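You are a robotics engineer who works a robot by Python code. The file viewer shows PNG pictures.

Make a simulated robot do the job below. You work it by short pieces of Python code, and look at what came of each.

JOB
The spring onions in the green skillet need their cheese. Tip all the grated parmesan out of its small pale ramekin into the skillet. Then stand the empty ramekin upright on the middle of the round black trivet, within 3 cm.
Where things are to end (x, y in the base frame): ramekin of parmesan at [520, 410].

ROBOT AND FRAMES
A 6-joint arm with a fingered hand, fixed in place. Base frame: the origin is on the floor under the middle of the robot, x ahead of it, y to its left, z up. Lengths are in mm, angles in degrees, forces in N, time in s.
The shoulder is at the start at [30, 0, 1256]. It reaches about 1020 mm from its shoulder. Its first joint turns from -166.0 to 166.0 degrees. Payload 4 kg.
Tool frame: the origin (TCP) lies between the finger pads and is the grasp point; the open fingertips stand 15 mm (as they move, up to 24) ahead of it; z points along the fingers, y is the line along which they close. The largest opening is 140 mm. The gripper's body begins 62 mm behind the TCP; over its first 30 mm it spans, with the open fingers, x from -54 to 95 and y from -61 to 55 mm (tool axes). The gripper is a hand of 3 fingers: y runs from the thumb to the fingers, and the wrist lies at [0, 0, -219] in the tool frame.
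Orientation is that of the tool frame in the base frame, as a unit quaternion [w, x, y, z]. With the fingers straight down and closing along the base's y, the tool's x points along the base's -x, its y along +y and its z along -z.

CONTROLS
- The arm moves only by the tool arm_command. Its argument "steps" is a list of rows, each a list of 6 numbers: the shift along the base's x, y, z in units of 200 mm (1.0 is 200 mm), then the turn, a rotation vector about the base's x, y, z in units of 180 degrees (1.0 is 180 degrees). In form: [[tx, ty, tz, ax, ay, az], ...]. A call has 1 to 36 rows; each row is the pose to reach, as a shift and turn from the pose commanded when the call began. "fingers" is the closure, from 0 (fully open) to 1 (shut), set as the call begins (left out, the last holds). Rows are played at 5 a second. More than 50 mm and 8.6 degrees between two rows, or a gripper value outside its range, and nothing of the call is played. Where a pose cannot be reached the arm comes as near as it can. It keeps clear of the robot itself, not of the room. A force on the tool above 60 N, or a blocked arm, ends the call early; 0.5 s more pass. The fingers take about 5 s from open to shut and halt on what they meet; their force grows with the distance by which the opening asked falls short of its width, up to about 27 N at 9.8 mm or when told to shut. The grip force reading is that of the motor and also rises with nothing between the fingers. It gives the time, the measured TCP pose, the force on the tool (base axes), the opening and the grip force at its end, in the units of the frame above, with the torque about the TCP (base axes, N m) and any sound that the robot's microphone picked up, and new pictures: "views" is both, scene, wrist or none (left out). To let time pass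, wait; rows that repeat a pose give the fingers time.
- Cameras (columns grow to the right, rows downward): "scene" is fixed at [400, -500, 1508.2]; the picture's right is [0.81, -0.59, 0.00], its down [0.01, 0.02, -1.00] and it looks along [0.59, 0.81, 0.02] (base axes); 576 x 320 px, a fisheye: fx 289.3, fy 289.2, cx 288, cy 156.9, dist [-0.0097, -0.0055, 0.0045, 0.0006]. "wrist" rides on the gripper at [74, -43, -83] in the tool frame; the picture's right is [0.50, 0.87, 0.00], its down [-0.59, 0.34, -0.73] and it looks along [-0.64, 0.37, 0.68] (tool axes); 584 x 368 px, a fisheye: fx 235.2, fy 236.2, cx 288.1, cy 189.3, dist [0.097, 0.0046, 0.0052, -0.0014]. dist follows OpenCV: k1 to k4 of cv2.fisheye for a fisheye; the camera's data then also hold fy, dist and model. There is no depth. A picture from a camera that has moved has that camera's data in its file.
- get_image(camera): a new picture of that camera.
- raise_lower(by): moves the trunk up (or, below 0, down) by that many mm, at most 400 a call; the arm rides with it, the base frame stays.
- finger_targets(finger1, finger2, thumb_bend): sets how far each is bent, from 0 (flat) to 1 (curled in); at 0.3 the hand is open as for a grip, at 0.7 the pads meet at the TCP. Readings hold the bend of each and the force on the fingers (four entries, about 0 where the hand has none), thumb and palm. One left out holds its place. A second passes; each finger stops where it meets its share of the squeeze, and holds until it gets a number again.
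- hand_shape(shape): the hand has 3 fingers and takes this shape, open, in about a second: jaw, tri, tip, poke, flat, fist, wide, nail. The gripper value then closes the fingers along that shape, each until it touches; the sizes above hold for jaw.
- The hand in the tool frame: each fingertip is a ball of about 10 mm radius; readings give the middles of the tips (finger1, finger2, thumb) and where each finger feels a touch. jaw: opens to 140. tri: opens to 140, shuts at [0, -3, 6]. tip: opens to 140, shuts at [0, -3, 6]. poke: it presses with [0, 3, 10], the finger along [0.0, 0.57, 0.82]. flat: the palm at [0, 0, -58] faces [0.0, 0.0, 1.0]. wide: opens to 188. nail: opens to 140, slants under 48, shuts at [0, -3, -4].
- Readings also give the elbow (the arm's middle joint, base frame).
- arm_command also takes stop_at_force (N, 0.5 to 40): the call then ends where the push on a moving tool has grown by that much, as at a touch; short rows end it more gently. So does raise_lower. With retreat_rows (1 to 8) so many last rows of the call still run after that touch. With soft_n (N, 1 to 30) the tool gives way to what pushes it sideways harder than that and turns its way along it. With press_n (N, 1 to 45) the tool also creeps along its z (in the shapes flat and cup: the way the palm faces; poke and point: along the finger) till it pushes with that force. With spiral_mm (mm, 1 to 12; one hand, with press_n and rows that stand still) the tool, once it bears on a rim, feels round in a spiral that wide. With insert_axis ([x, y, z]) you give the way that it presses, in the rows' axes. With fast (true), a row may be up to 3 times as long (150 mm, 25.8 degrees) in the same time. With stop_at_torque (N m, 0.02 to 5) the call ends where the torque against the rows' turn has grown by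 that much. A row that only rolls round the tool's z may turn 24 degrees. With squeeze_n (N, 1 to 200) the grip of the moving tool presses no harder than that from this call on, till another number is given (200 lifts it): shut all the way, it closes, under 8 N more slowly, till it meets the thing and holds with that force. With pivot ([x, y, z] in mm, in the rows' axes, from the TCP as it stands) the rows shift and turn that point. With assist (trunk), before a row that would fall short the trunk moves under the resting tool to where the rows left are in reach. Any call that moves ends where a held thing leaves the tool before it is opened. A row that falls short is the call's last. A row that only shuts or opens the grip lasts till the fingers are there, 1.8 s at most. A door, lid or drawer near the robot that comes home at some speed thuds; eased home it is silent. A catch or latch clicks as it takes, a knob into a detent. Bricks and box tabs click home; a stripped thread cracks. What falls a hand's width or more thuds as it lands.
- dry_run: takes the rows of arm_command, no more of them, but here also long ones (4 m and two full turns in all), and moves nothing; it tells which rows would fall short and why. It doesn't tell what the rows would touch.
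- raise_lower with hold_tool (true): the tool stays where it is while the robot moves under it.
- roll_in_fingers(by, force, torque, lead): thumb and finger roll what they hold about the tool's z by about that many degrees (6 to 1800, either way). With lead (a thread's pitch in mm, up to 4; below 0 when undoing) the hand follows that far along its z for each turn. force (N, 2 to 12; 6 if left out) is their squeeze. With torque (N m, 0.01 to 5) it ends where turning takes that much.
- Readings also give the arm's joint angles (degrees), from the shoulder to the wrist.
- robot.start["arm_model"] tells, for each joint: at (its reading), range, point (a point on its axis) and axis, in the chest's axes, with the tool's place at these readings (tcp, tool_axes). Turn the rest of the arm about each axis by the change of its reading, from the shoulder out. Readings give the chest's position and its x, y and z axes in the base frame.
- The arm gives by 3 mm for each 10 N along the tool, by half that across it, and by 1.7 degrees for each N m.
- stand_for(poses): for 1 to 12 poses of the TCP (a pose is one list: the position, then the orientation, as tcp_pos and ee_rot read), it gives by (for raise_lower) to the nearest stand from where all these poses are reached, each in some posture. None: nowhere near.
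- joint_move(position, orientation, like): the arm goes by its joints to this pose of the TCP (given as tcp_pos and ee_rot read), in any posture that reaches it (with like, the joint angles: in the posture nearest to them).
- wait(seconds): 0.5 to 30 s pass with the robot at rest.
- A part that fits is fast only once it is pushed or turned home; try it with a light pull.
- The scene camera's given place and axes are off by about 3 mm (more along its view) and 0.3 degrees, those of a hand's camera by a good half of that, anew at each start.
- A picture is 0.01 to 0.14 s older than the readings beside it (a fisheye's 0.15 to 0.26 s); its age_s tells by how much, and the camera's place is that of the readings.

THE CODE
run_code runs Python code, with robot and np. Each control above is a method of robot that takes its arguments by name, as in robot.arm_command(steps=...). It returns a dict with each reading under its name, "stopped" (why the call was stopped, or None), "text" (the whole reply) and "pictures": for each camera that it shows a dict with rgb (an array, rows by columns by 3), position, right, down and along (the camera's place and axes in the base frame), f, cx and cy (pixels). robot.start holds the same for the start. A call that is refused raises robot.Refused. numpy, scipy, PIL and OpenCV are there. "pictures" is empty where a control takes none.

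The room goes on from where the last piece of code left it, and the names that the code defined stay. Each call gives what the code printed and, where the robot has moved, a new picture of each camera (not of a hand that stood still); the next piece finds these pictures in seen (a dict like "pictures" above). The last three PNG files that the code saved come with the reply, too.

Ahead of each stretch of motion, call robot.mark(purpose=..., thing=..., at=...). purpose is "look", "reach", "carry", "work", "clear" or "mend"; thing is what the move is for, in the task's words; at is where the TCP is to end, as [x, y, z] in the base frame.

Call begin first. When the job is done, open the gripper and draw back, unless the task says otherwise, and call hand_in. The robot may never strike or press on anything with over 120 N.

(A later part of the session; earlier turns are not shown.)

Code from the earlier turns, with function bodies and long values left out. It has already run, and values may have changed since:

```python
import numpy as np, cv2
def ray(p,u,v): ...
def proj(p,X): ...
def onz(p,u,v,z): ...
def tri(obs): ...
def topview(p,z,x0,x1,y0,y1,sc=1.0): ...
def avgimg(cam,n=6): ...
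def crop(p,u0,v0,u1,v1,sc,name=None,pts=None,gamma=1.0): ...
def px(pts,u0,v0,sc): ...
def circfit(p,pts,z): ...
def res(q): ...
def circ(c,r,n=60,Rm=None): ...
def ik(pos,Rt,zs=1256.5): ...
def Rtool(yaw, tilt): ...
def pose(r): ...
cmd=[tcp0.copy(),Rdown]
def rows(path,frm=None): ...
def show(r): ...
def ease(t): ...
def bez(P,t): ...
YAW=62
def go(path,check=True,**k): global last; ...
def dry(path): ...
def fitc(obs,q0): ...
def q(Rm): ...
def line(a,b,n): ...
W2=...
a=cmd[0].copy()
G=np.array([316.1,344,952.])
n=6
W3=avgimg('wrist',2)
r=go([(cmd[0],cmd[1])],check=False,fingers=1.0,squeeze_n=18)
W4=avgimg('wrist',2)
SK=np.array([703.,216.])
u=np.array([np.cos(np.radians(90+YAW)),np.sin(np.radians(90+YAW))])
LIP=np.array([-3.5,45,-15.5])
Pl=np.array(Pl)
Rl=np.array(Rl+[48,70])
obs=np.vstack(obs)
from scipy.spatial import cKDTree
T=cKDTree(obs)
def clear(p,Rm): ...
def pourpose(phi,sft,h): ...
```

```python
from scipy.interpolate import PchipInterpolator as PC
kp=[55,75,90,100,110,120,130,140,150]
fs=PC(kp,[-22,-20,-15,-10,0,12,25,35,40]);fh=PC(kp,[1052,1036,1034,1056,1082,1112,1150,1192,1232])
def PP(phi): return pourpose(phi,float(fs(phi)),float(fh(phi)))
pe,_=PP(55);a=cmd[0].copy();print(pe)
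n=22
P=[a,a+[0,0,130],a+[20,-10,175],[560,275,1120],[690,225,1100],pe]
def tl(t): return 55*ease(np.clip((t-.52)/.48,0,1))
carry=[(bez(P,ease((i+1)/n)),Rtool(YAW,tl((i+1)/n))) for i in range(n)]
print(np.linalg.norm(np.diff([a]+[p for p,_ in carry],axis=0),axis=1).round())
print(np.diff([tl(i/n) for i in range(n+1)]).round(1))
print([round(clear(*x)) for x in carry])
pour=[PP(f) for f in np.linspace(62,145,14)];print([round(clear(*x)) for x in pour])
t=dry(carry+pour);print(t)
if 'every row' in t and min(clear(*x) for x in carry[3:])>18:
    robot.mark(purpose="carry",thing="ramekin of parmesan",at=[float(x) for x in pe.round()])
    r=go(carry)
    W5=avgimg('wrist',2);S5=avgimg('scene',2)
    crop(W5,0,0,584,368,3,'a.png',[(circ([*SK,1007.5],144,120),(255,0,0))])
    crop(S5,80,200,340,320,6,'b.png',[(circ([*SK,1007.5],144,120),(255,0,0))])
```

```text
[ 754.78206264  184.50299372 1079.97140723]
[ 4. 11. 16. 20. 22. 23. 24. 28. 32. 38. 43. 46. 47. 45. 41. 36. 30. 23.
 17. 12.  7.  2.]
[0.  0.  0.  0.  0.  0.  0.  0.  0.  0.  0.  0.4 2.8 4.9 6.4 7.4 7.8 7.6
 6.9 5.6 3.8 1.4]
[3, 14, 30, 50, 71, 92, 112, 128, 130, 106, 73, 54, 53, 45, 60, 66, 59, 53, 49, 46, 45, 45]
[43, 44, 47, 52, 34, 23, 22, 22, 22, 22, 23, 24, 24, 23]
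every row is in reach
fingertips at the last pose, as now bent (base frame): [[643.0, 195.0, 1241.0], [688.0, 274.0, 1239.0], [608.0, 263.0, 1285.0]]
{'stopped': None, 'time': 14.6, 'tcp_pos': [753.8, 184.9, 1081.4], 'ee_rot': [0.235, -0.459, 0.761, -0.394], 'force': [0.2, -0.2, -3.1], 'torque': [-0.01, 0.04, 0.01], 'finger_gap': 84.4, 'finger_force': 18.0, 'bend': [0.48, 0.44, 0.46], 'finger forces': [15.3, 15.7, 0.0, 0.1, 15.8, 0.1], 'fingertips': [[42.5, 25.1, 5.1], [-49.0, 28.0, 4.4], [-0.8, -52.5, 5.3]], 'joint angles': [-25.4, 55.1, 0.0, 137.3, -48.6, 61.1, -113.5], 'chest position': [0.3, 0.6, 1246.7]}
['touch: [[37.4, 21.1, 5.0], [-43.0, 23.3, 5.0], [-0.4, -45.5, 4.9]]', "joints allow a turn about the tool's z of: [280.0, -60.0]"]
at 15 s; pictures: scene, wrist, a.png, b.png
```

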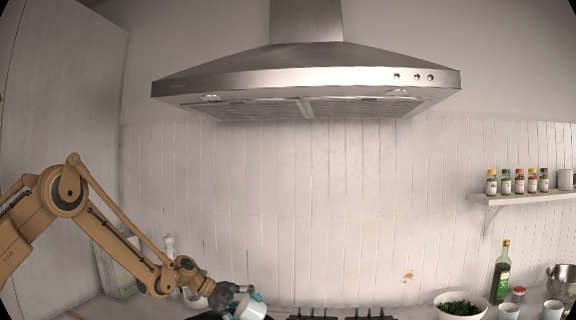

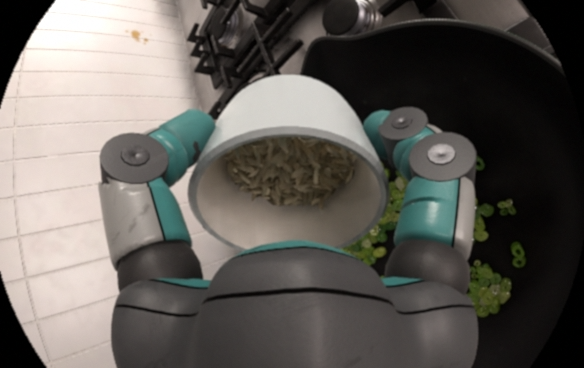

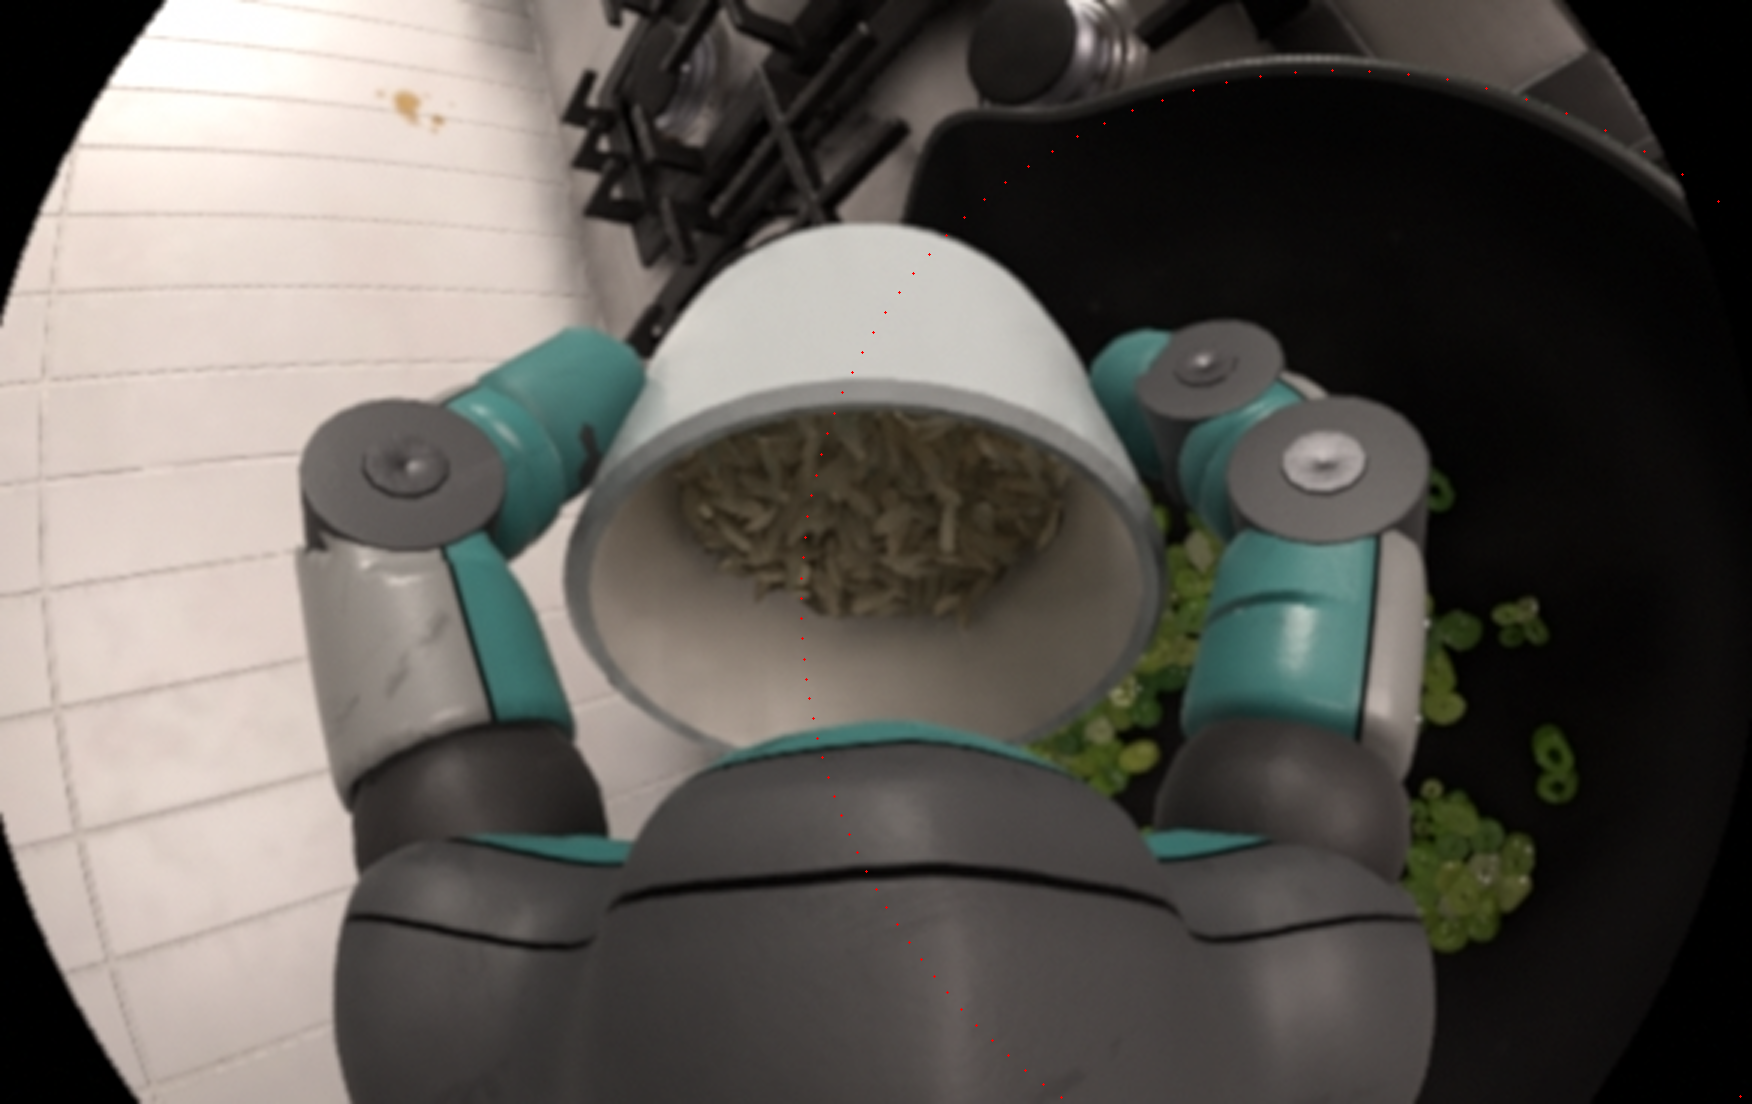

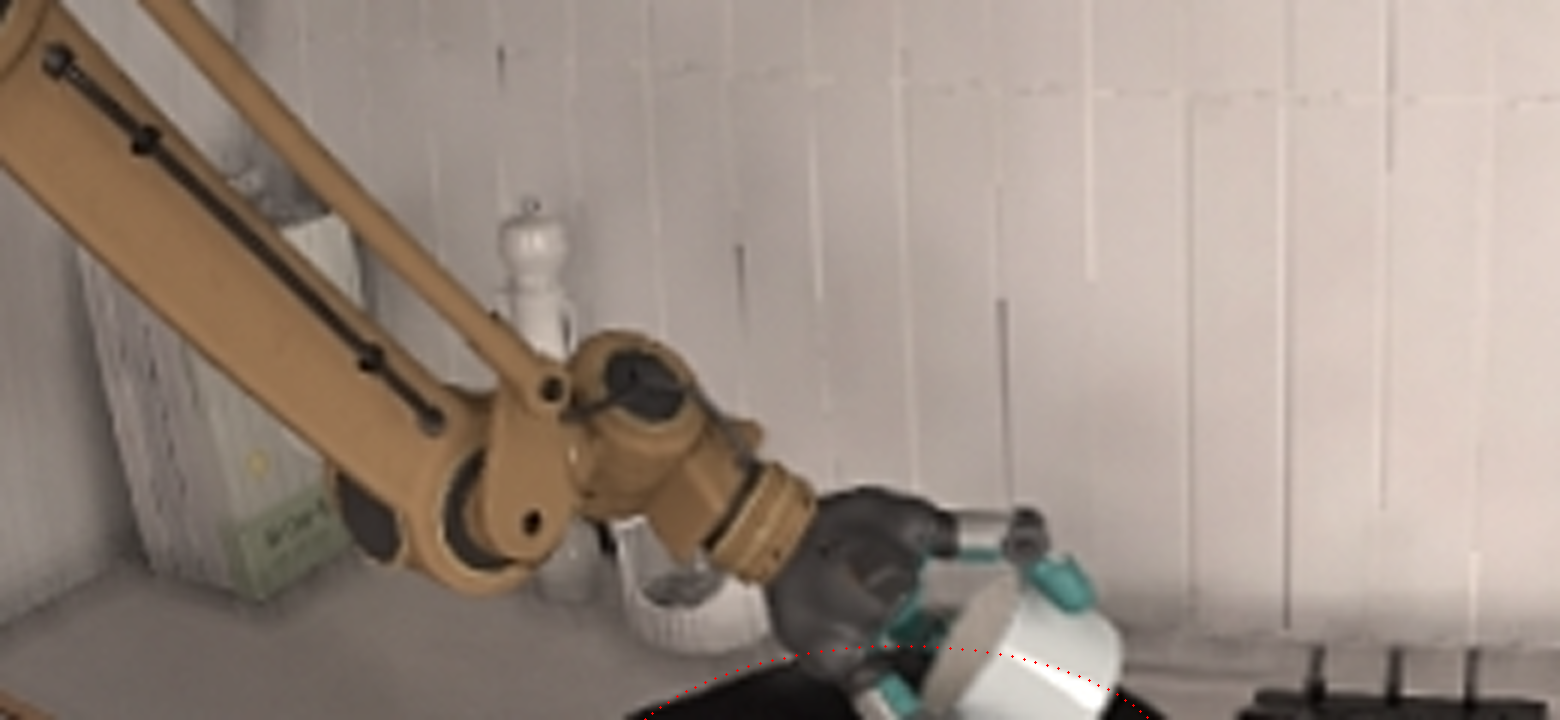

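```python
ex=np.vstack([circ([0,0,z],48,36) for z in(-156,-175,-195)])
Pl=np.vstack([ex,Pl]);Rl=np.concatenate([np.zeros(len(ex)),Rl])
fh=PC(kp,[1052,1036,1036,1060,1088,1120,1156,1194,1232])
n=24
tt=np.arange(1,n+1)/n
phis=PC([0,.1,.3,.6,.9,1],[55,61,80,99,115,118])(tt)
pour=[PP(f) for f in phis];print([round(clear(*x)) for x in pour])
robot.mark(purpose="work",thing="grated parmesan into the green skillet",at=[float(x) for x in pour[-1][0].round()])
r=go(pour)
W6=avgimg('wrist',2);S6=avgimg('scene',2)
crop(W6,0,0,584,368,3,'a.png',[(circ([*SK,1007.5],144,120),(255,0,0))])
crop(S6,80,200,340,320,6,'b.png',[(circ([*SK,1007.5],144,120),(255,0,0))])
```

```text
[44, 43, 43, 43, 45, 48, 52, 46, 38, 30, 23, 20, 20, 21, 21, 21, 22, 22, 23, 24, 25, 26, 26, 26]
{'stopped': None, 'time': 20.0, 'tcp_pos': [687.6, 220.1, 1159.3], 'ee_rot': [-0.441, 0.266, -0.443, 0.734], 'force': [0.0, -0.4, -2.0], 'torque': [0.01, 0.06, 0.0], 'finger_gap': 84.2, 'finger_force': 17.7, 'bend': [0.48, 0.44, 0.46], 'finger forces': [17.0, 17.1, 0.1, 0.0, 18.8, 0.1], 'fingertips': [[42.5, 25.1, 5.1], [-49.0, 28.0, 4.4], [-0.8, -52.5, 5.3]], 'joint angles': [-32.6, 70.8, 0.0, 156.7, -121.2, 64.3, -75.3], 'chest position': [0.3, 0.6, 1246.6]}
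['touch: [[38.8, 20.9, 5.3], [-43.7, 22.2, 5.2], [-0.2, -44.4, 4.6]]', "joints allow a turn about the tool's z of: [240.0, -90.0]"]
at 21 s; pictures: scene, wrist, a.png, b.png
```

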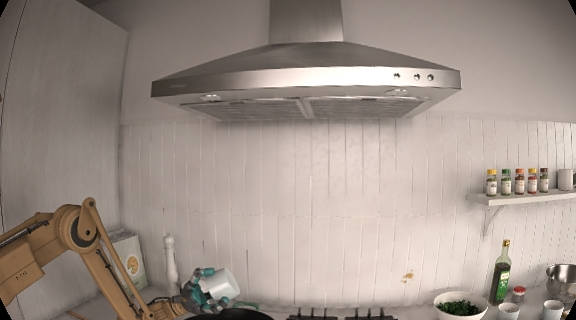

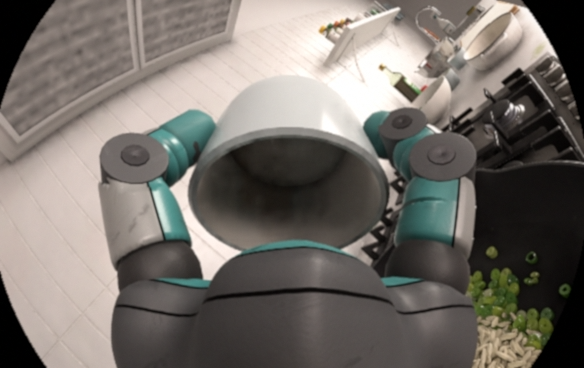

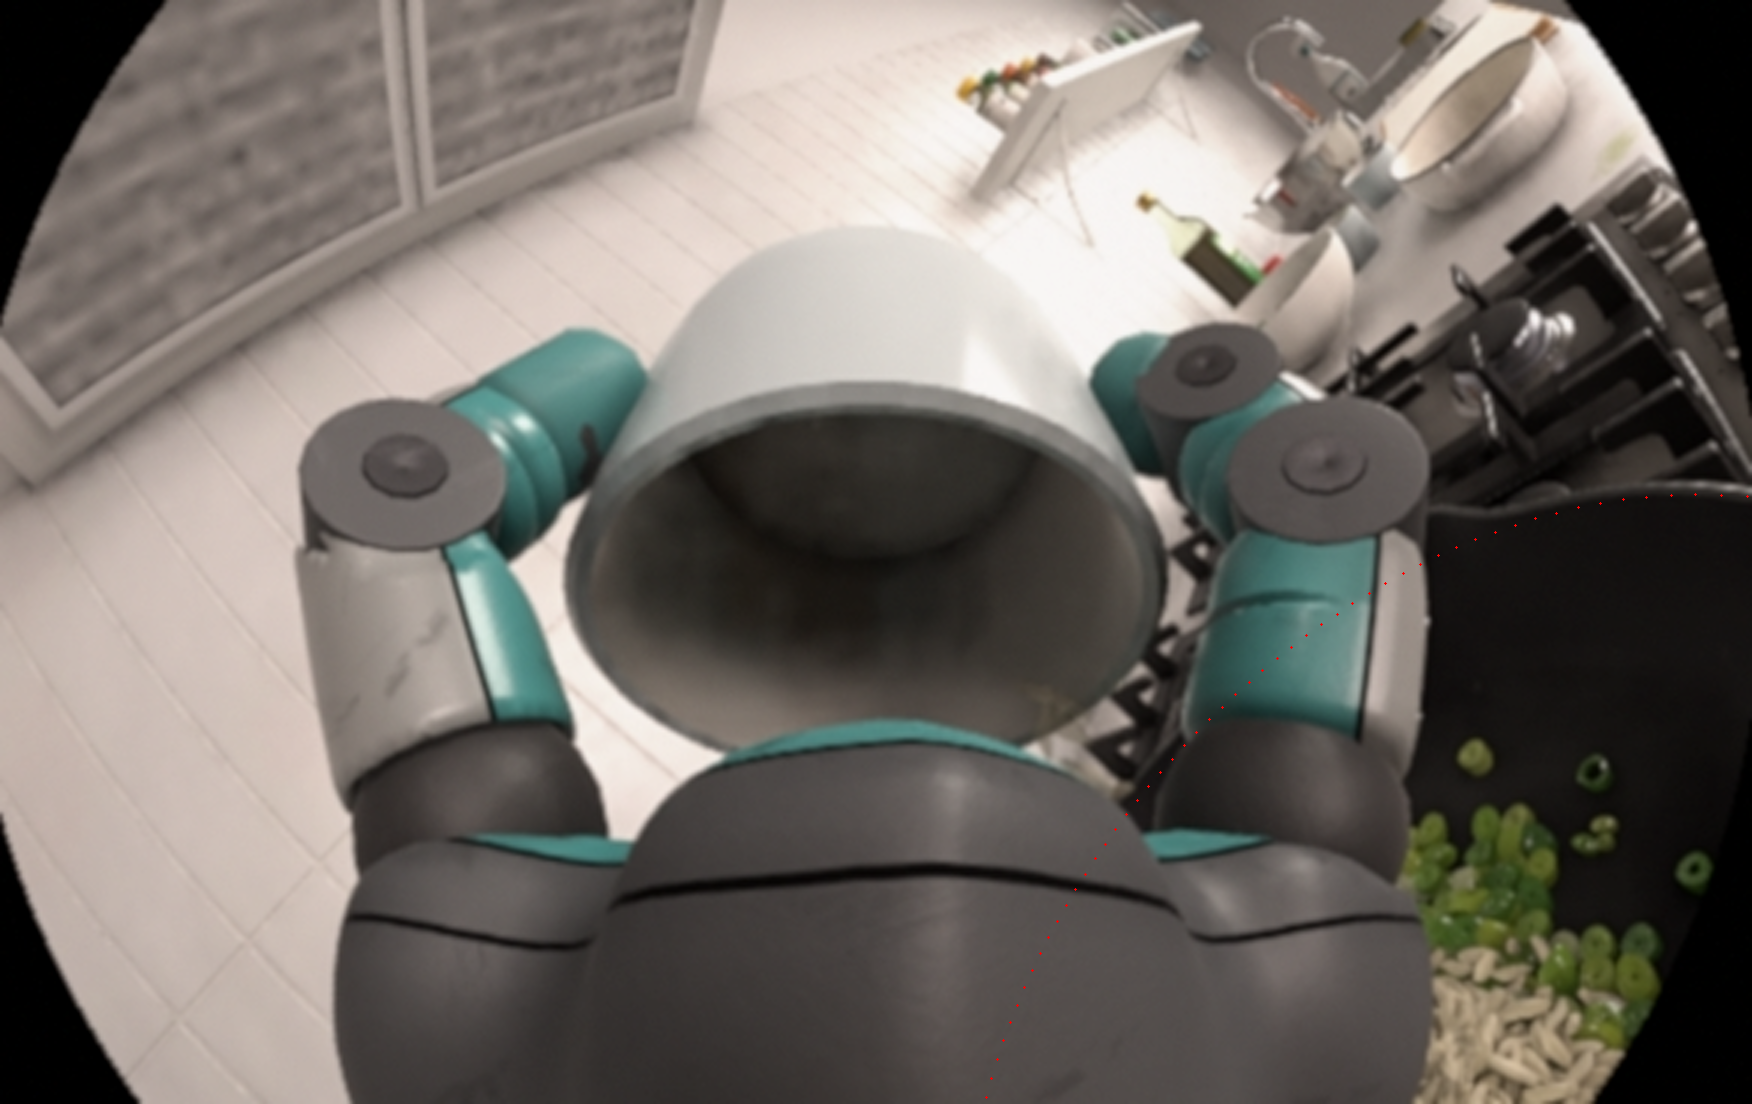

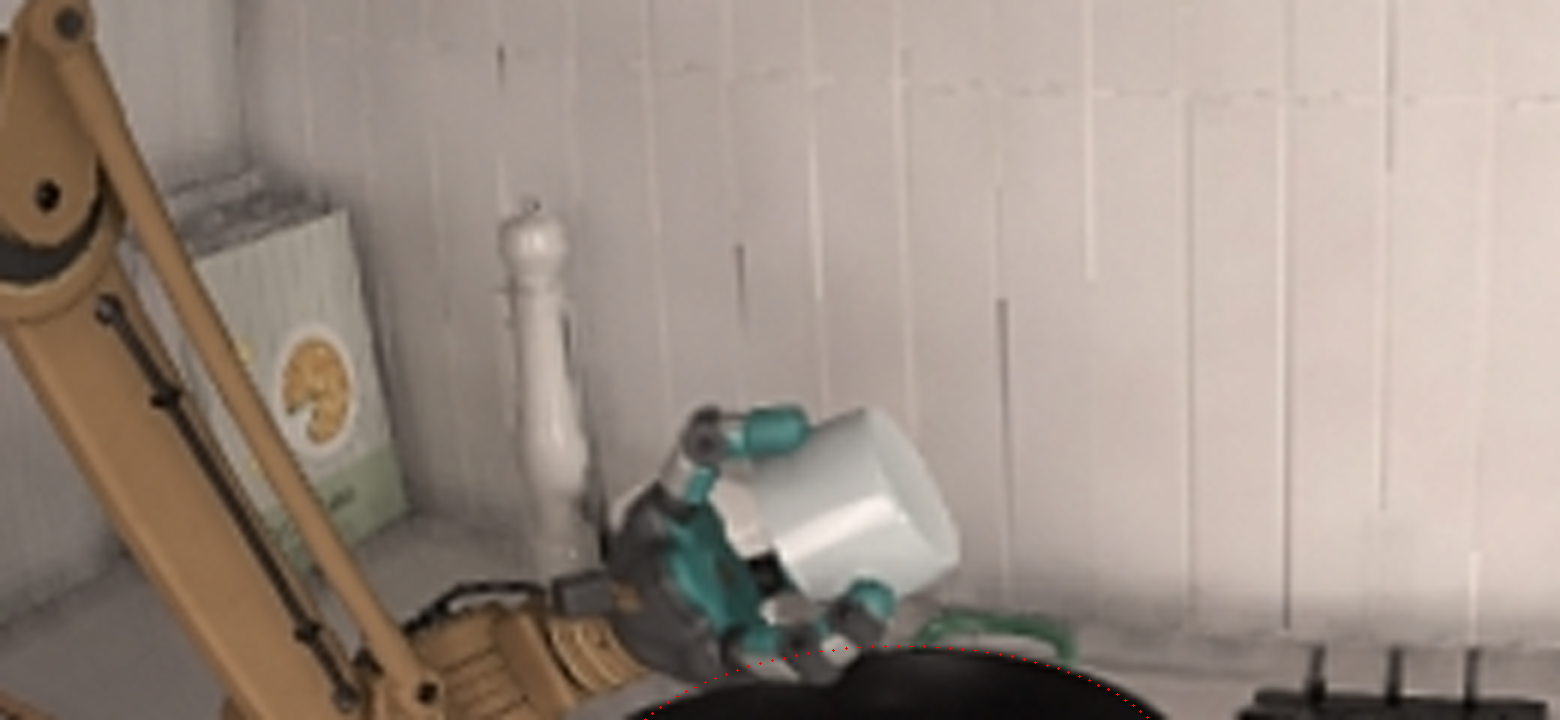

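```python
W7=avgimg('wrist',3)
crop(W7,170,60,420,280,5,'a.png',gamma=0.5)
crop(W2,20,70,200,220,7,'b.png',[(circ([520,410,912],90),(0,255,0))],gamma=0.7)
crop(W3,0,100,130,250,7,'c.png',[(circ([520,410,912],90),(0,255,0))],gamma=0.7)
print(onz(W7,500,355,972))
```

```text
[680.91659472 213.1183995  972.        ]
at 21 s; pictures: a.png, b.png, c.png
```

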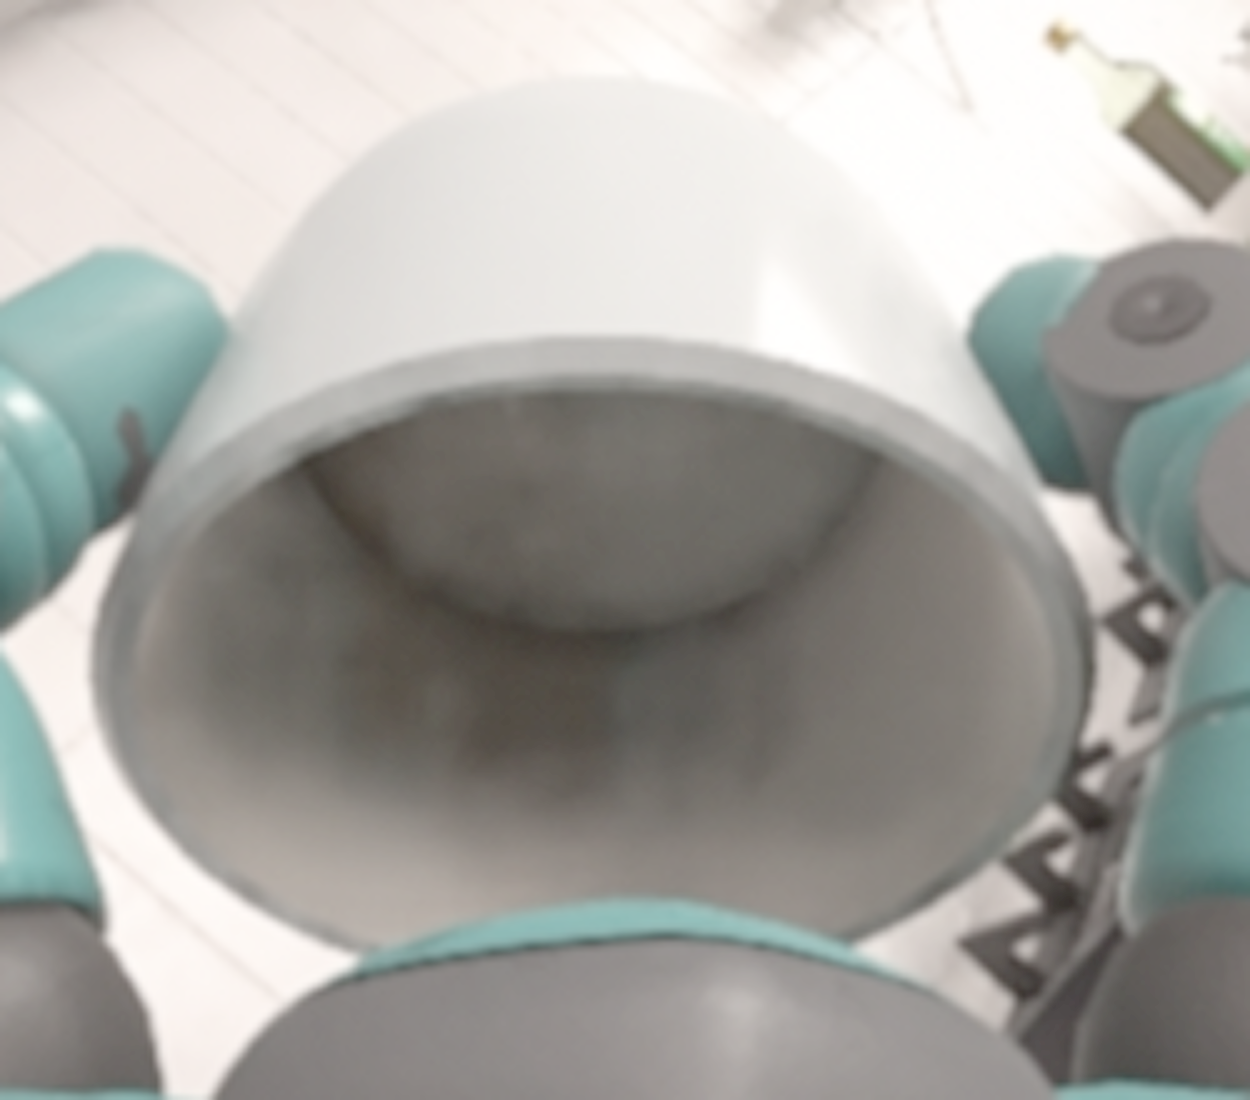

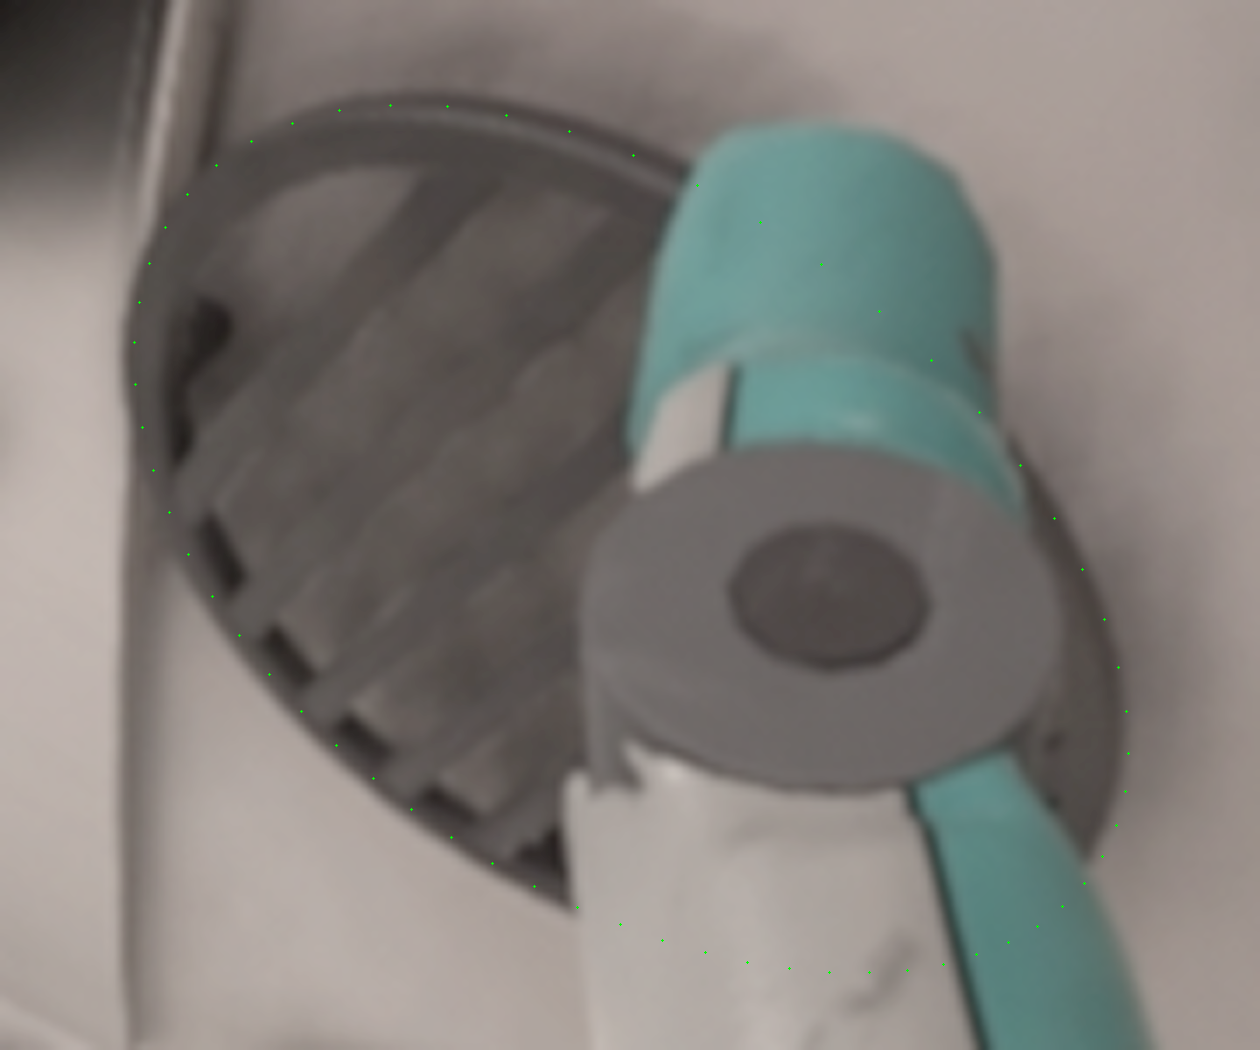

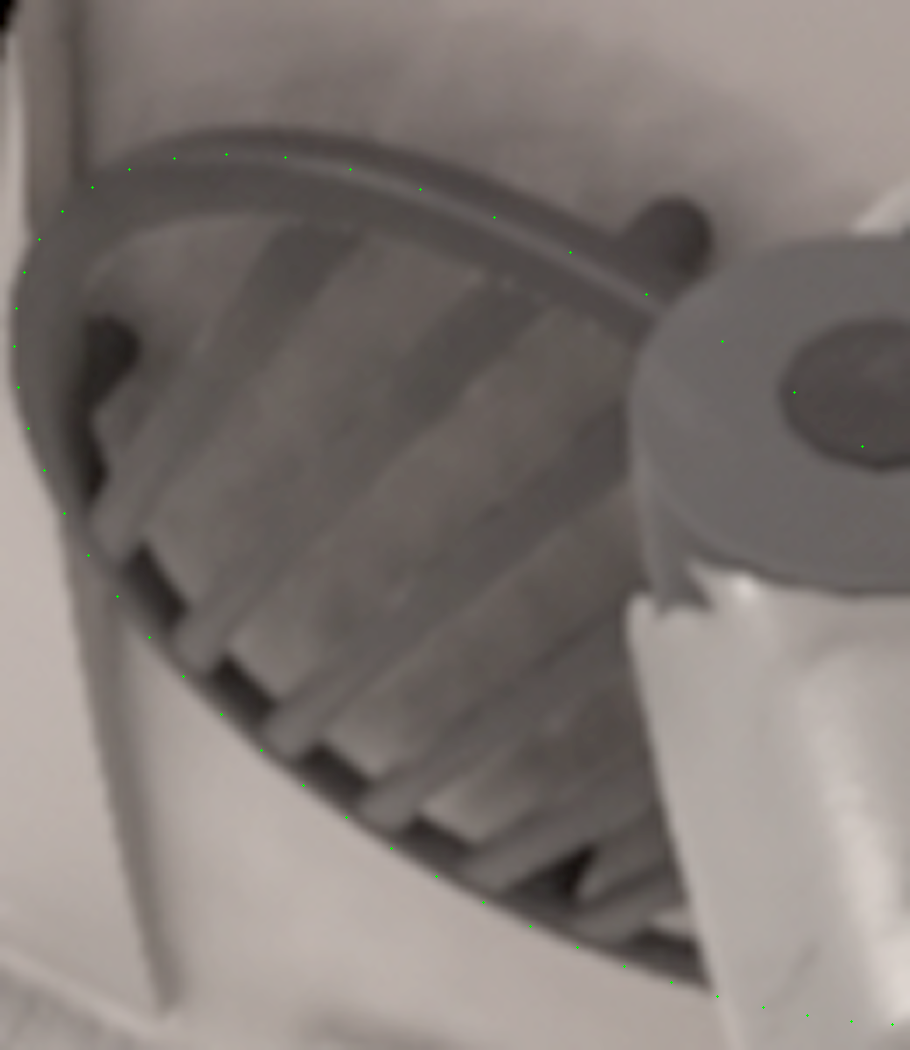

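```python
a=cmd[0].copy();E=np.array([520,409.5,976.])-Rtool(YAW,0).apply([-3.5,0,0])
n=25
P=[a,a+[10,0,5],[600,330,1150],E+[-5,5,170],E+[0,0,90],E]
tt=np.arange(1,n+1)/n
ph=PC([0,.06,.14,.62,.72,.8,1],[118,112,97,13,3,0,0])(tt)
back=[(bez(P,ease(t)),Rtool(YAW,f)) for t,f in zip(tt,ph)]
print(np.linalg.norm(np.diff([a]+[p for p,_ in back],axis=0),axis=1).round(),np.diff([118,*ph]).round(1))
cl=[round(clear(*x)) for x in back];print(cl)
if min(cl)>=20 and np.abs(np.diff([118,*ph])).max()<8.5:
    robot.mark(purpose="carry",thing="empty ramekin to the round black trivet",at=[518,406,960])
    r=go(back)
    W8=avgimg('wrist',2)
    crop(W8,0,0,584,368,3,'a.png',[(circ([*SK,1007.5],144,120),(255,0,0)),(circ([520,410,913],90),(0,255,0))],gamma=0.8)
```

```text
[ 0.  1.  1.  3.  7. 11. 15. 20. 23. 26. 27. 27. 25. 23. 21. 20. 19. 18.
 18. 17. 15. 13. 10.  6.  2.] [-3.6 -5.5 -8.  -7.6 -7.5 -7.7 -7.7 -7.7 -7.6 -7.5 -7.2 -6.9 -6.5 -6.
 -5.4 -4.9 -4.5 -3.1 -2.  -1.   0.   0.   0.   0.   0. ]
[38, 55, 78, 100, 114, 117, 115, 113, 102, 82, 73, 70, 79, 79, 65, 53, 47, 49, 41, 34, 30, 25, 24, 24, 24]
{'stopped': None, 'time': 26.5, 'tcp_pos': [519.1, 407.7, 976.4], 'ee_rot': [-0.002, -0.515, 0.857, 0.0], 'force': [0.0, -0.8, -2.4], 'torque': [-0.03, 0.01, -0.03], 'finger_gap': 84.2, 'finger_force': 18.3, 'bend': [0.48, 0.44, 0.46], 'finger forces': [16.7, 16.9, 0.0, 0.0, 19.2, 0.0], 'fingertips': [[42.5, 25.1, 5.1], [-47.9, 27.8, 4.7], [-0.8, -52.5, 5.3]], 'joint angles': [-39.8, 57.6, 0.0, 137.1, 0.1, 90.1, -112.2], 'chest position': [0.3, 0.9, 1246.6]}
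['touch: [[36.9, 20.6, 4.7], [-42.9, 22.9, 4.7], [-0.8, -45.0, 4.7]]', "joints allow a turn about the tool's z of: [280.0, -60.0]"]
at 27 s; pictures: scene, wrist, a.png
```

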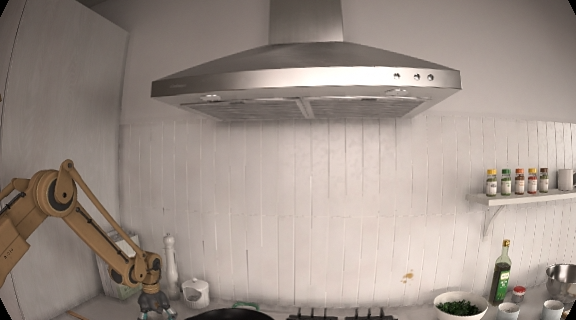

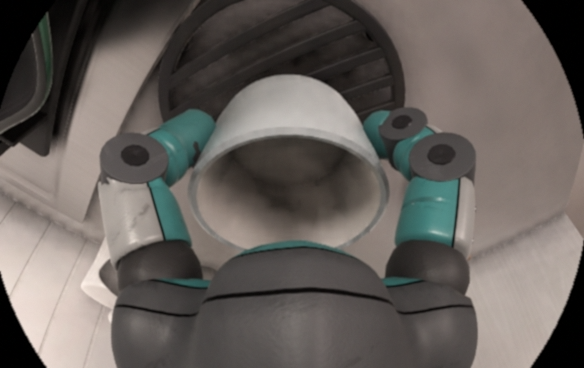

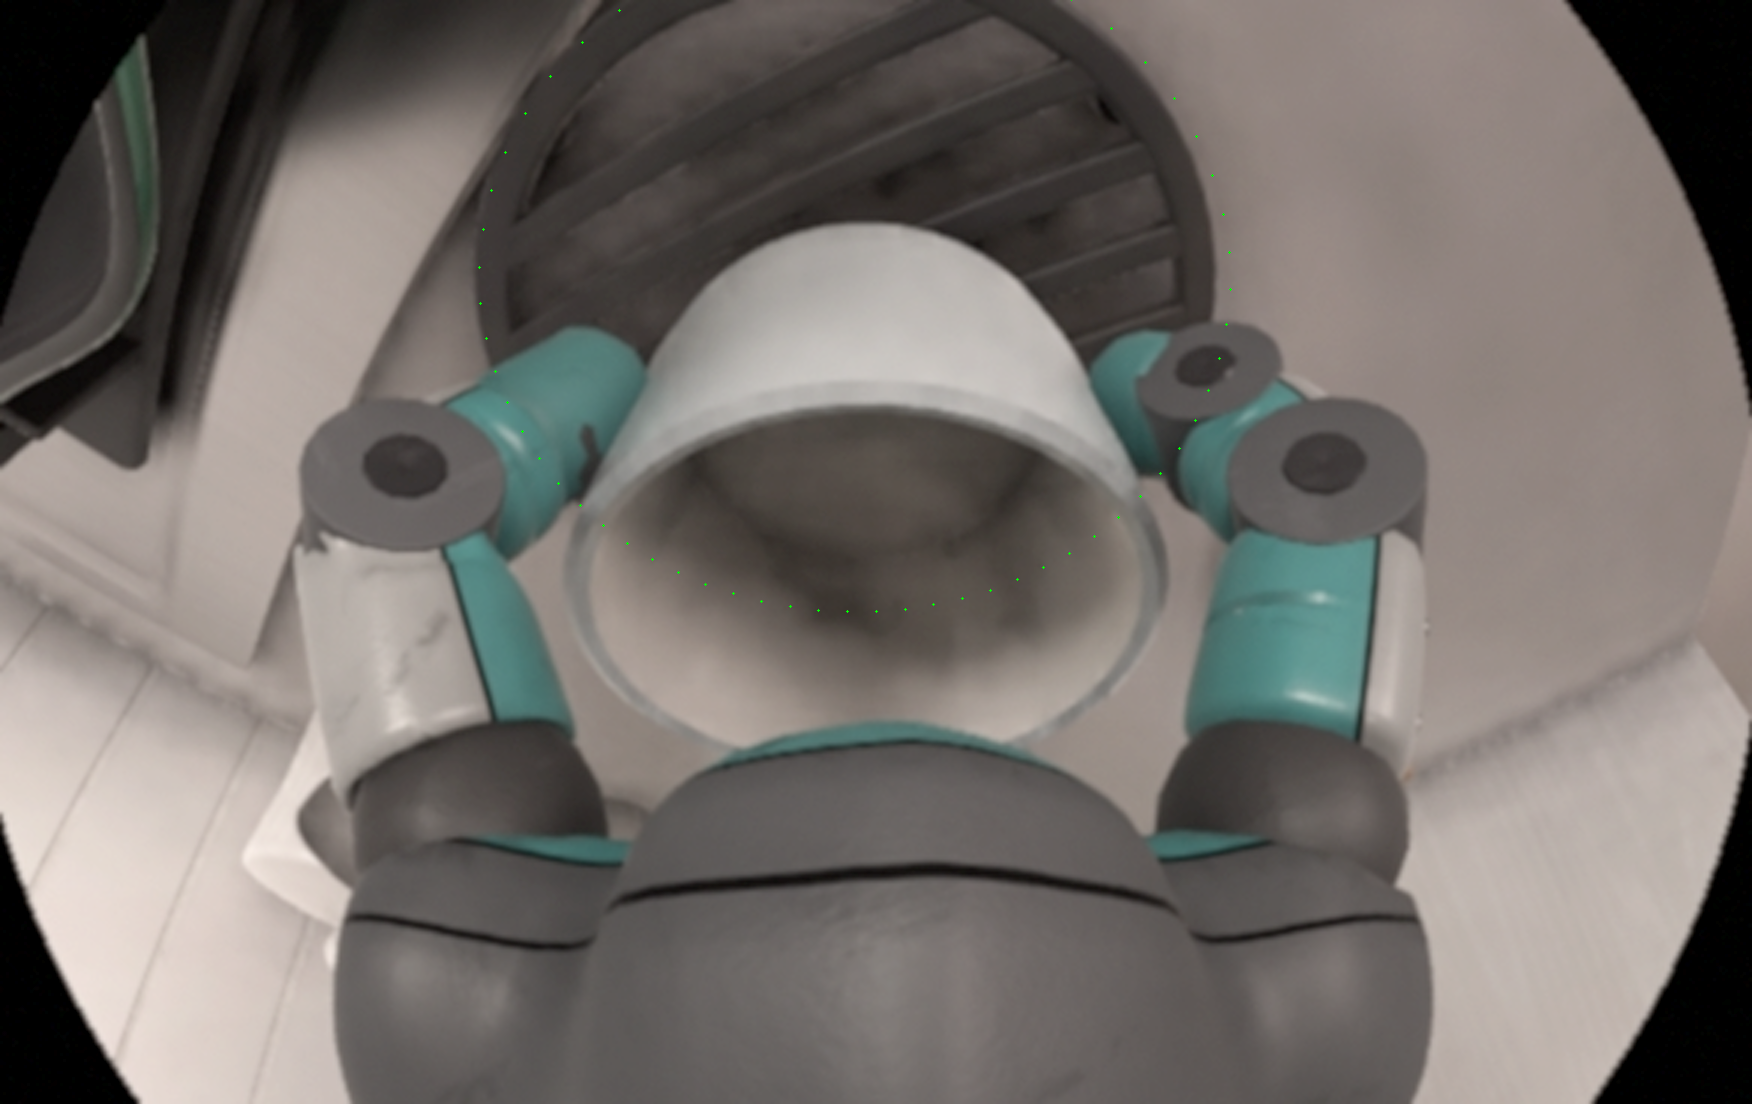

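```python
a=cmd[0].copy()
dz=[4,8,11,13.5,15.5,17.5,19.5,21.5,23.5,25.5]
r=go([(a+[min(1,d/8),-min(1,d/8),-d],Rtool(YAW,0)) for d in dz],stop_at_force=3)
```

```text
{'stopped': "stopped in row 7: the force on the tool changed by as much as was asked; the commanded pose now lies on the row's line, as far along as the tool got", 'time': 28.4, 'tcp_pos': [520.0, 404.8, 960.1], 'ee_rot': [-0.002, -0.515, 0.857, 0.0], 'force': [0.1, 0.2, -0.6], 'torque': [0.04, -0.01, -0.04], 'finger_gap': 84.2, 'finger_force': 18.4, 'bend': [0.48, 0.44, 0.46], 'finger forces': [17.0, 16.8, 0.0, 0.1, 19.4, 0.0], 'fingertips': [[42.5, 25.1, 5.1], [-47.9, 27.8, 4.7], [-0.8, -52.5, 5.3]], 'joint angles': [-39.6, 59.3, 0.0, 138.5, 0.1, 90.1, -112.4], 'chest position': [-0.0, 0.7, 1246.6]}
['touch: [[37.5, 21.0, 4.7], [-42.7, 23.6, 4.4], [-0.4, -45.5, 4.6]]', "joints allow a turn about the tool's z of: [280.0, -60.0]", "stopped in row 7: the force on the tool changed by as much as was asked; the commanded pose now lies on the row's line, as far along as the tool got"]
at 28 s; pictures: scene, wrist
```

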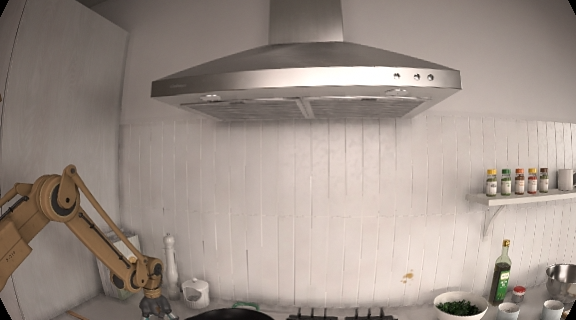

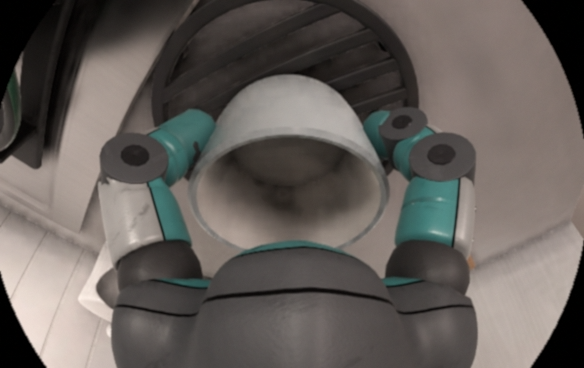

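```python
a=cmd[0].copy();E=np.array([440,255,1210.])
robot.mark(purpose="clear",thing="empty ramekin",at=[float(x) for x in E])
r=go([(a,cmd[1])],check=False,fingers=0.18)
if r['finger_gap']>105:
    n=15;tt=np.arange(1,n+1)/n
    P=[a,a+[0,0,110],a+[0,0,190],E]
    out=[(bez(P,ease(t)),Rtool(YAW*(1-ease(np.clip((t-.25)/.75,0,1))),0)) for t in tt]
    print([round(clear(*x)) for x in out])
    r=go(out,fingers=0.0)
    W9=avgimg('wrist',3)
    crop(W9,100,0,500,280,4,'a.png',[(circ([*SK,1007.5],144,120),(255,0,0)),(circ([520,410,913],90),(0,255,0)),(circ([520,410,975.5],45.8),(0,0,255))],gamma=0.8)
```

```text
{'stopped': None, 'time': 29.9, 'tcp_pos': [518.1, 404.6, 961.6], 'ee_rot': [-0.002, -0.515, 0.857, 0.0], 'force': [-0.1, -0.2, 0.1], 'torque': [0.0, 0.0, 0.01], 'finger_gap': 114.7, 'finger_force': 0.1, 'bend': [0.37, 0.37, 0.38], 'finger forces': [0.0, 0.0, 0.0, 0.0, 0.1, 0.0], 'fingertips': [[58.8, 35.0, 6.1], [-59.0, 34.0, 6.2], [-0.1, -68.3, 5.1]], 'joint angles': [-39.6, 59.3, 0.0, 138.6, 0.1, 90.1, -112.4], 'chest position': [-0.1, 0.6, 1246.7]}
['mean force: [0.23, 0.07, 0.1]', "joints allow a turn about the tool's z of: [280.0, -60.0]"]
[19, 22, 23, 30, 39, 54, 64, 80, 100, 121, 137, 151, 163, 171, 174]
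{'stopped': None, 'time': 33.5, 'tcp_pos': [438.2, 252.9, 1211.6], 'ee_rot': [0.003, 0.0, 1.0, 0.003], 'force': [0.4, 0.8, -0.7], 'torque': [0.01, 0.03, -0.01], 'finger_gap': 139.7, 'finger_force': 0.0, 'bend': [0.3, 0.29, 0.29], 'finger forces': [0.0, 0.1, 0.0, 0.0, 0.0, 0.0], 'fingertips': [[69.0, 40.4, 5.8], [-70.4, 39.8, 6.4], [-0.2, -81.1, 5.4]], 'joint angles': [-31.9, 14.0, 0.0, 120.2, 0.1, 89.6, -58.1], 'chest position': [-0.0, 0.5, 1246.7]}
["joints allow a turn about the tool's z of: [230.0, -110.0]"]
at 34 s; pictures: scene, wrist, a.png
```

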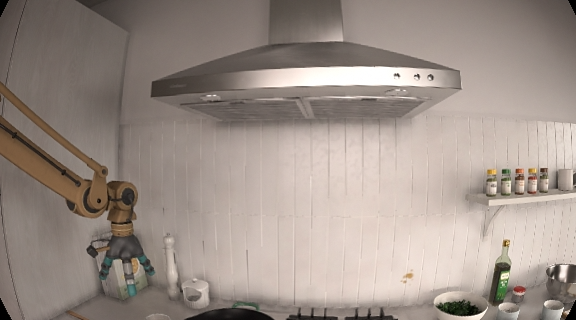

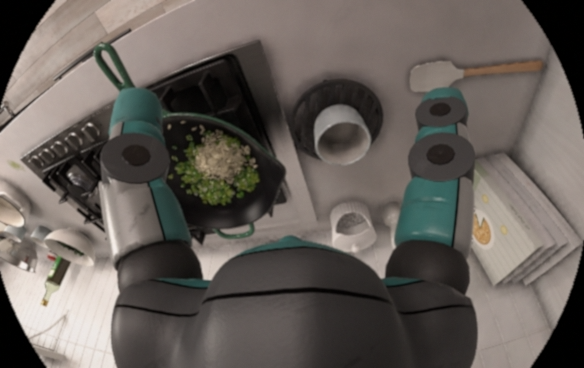

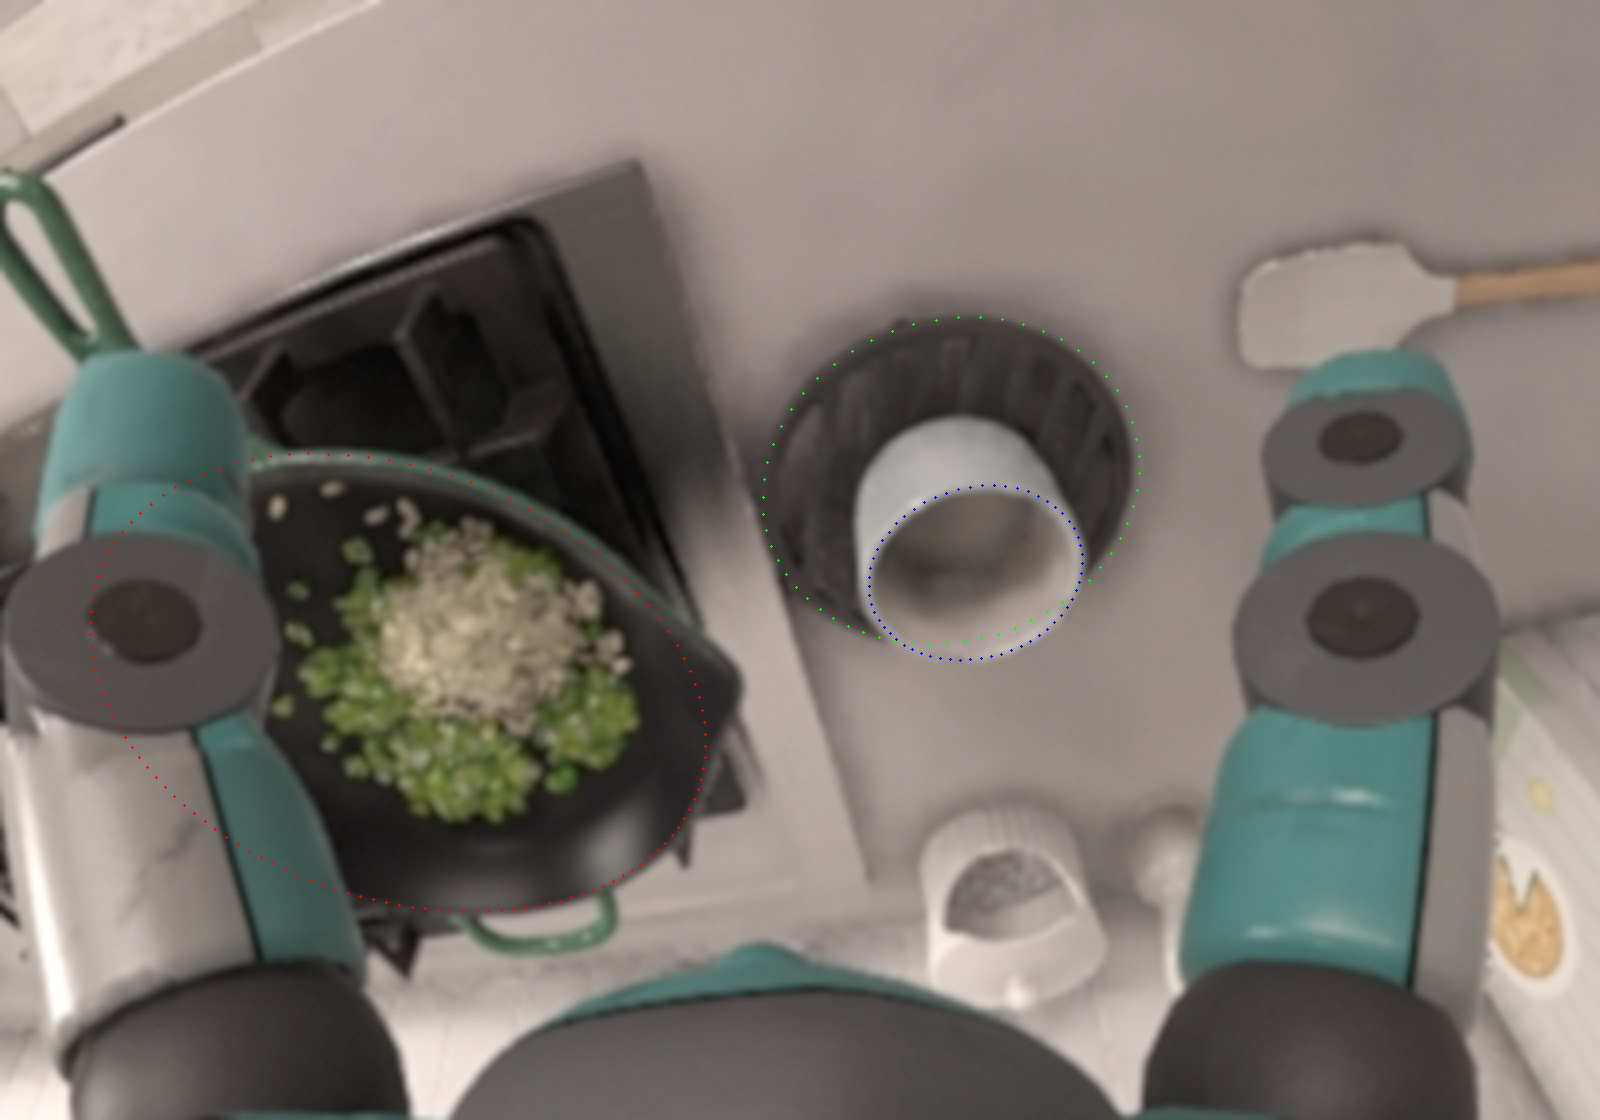

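Request:
hand_in()

```text
Handed in.
```

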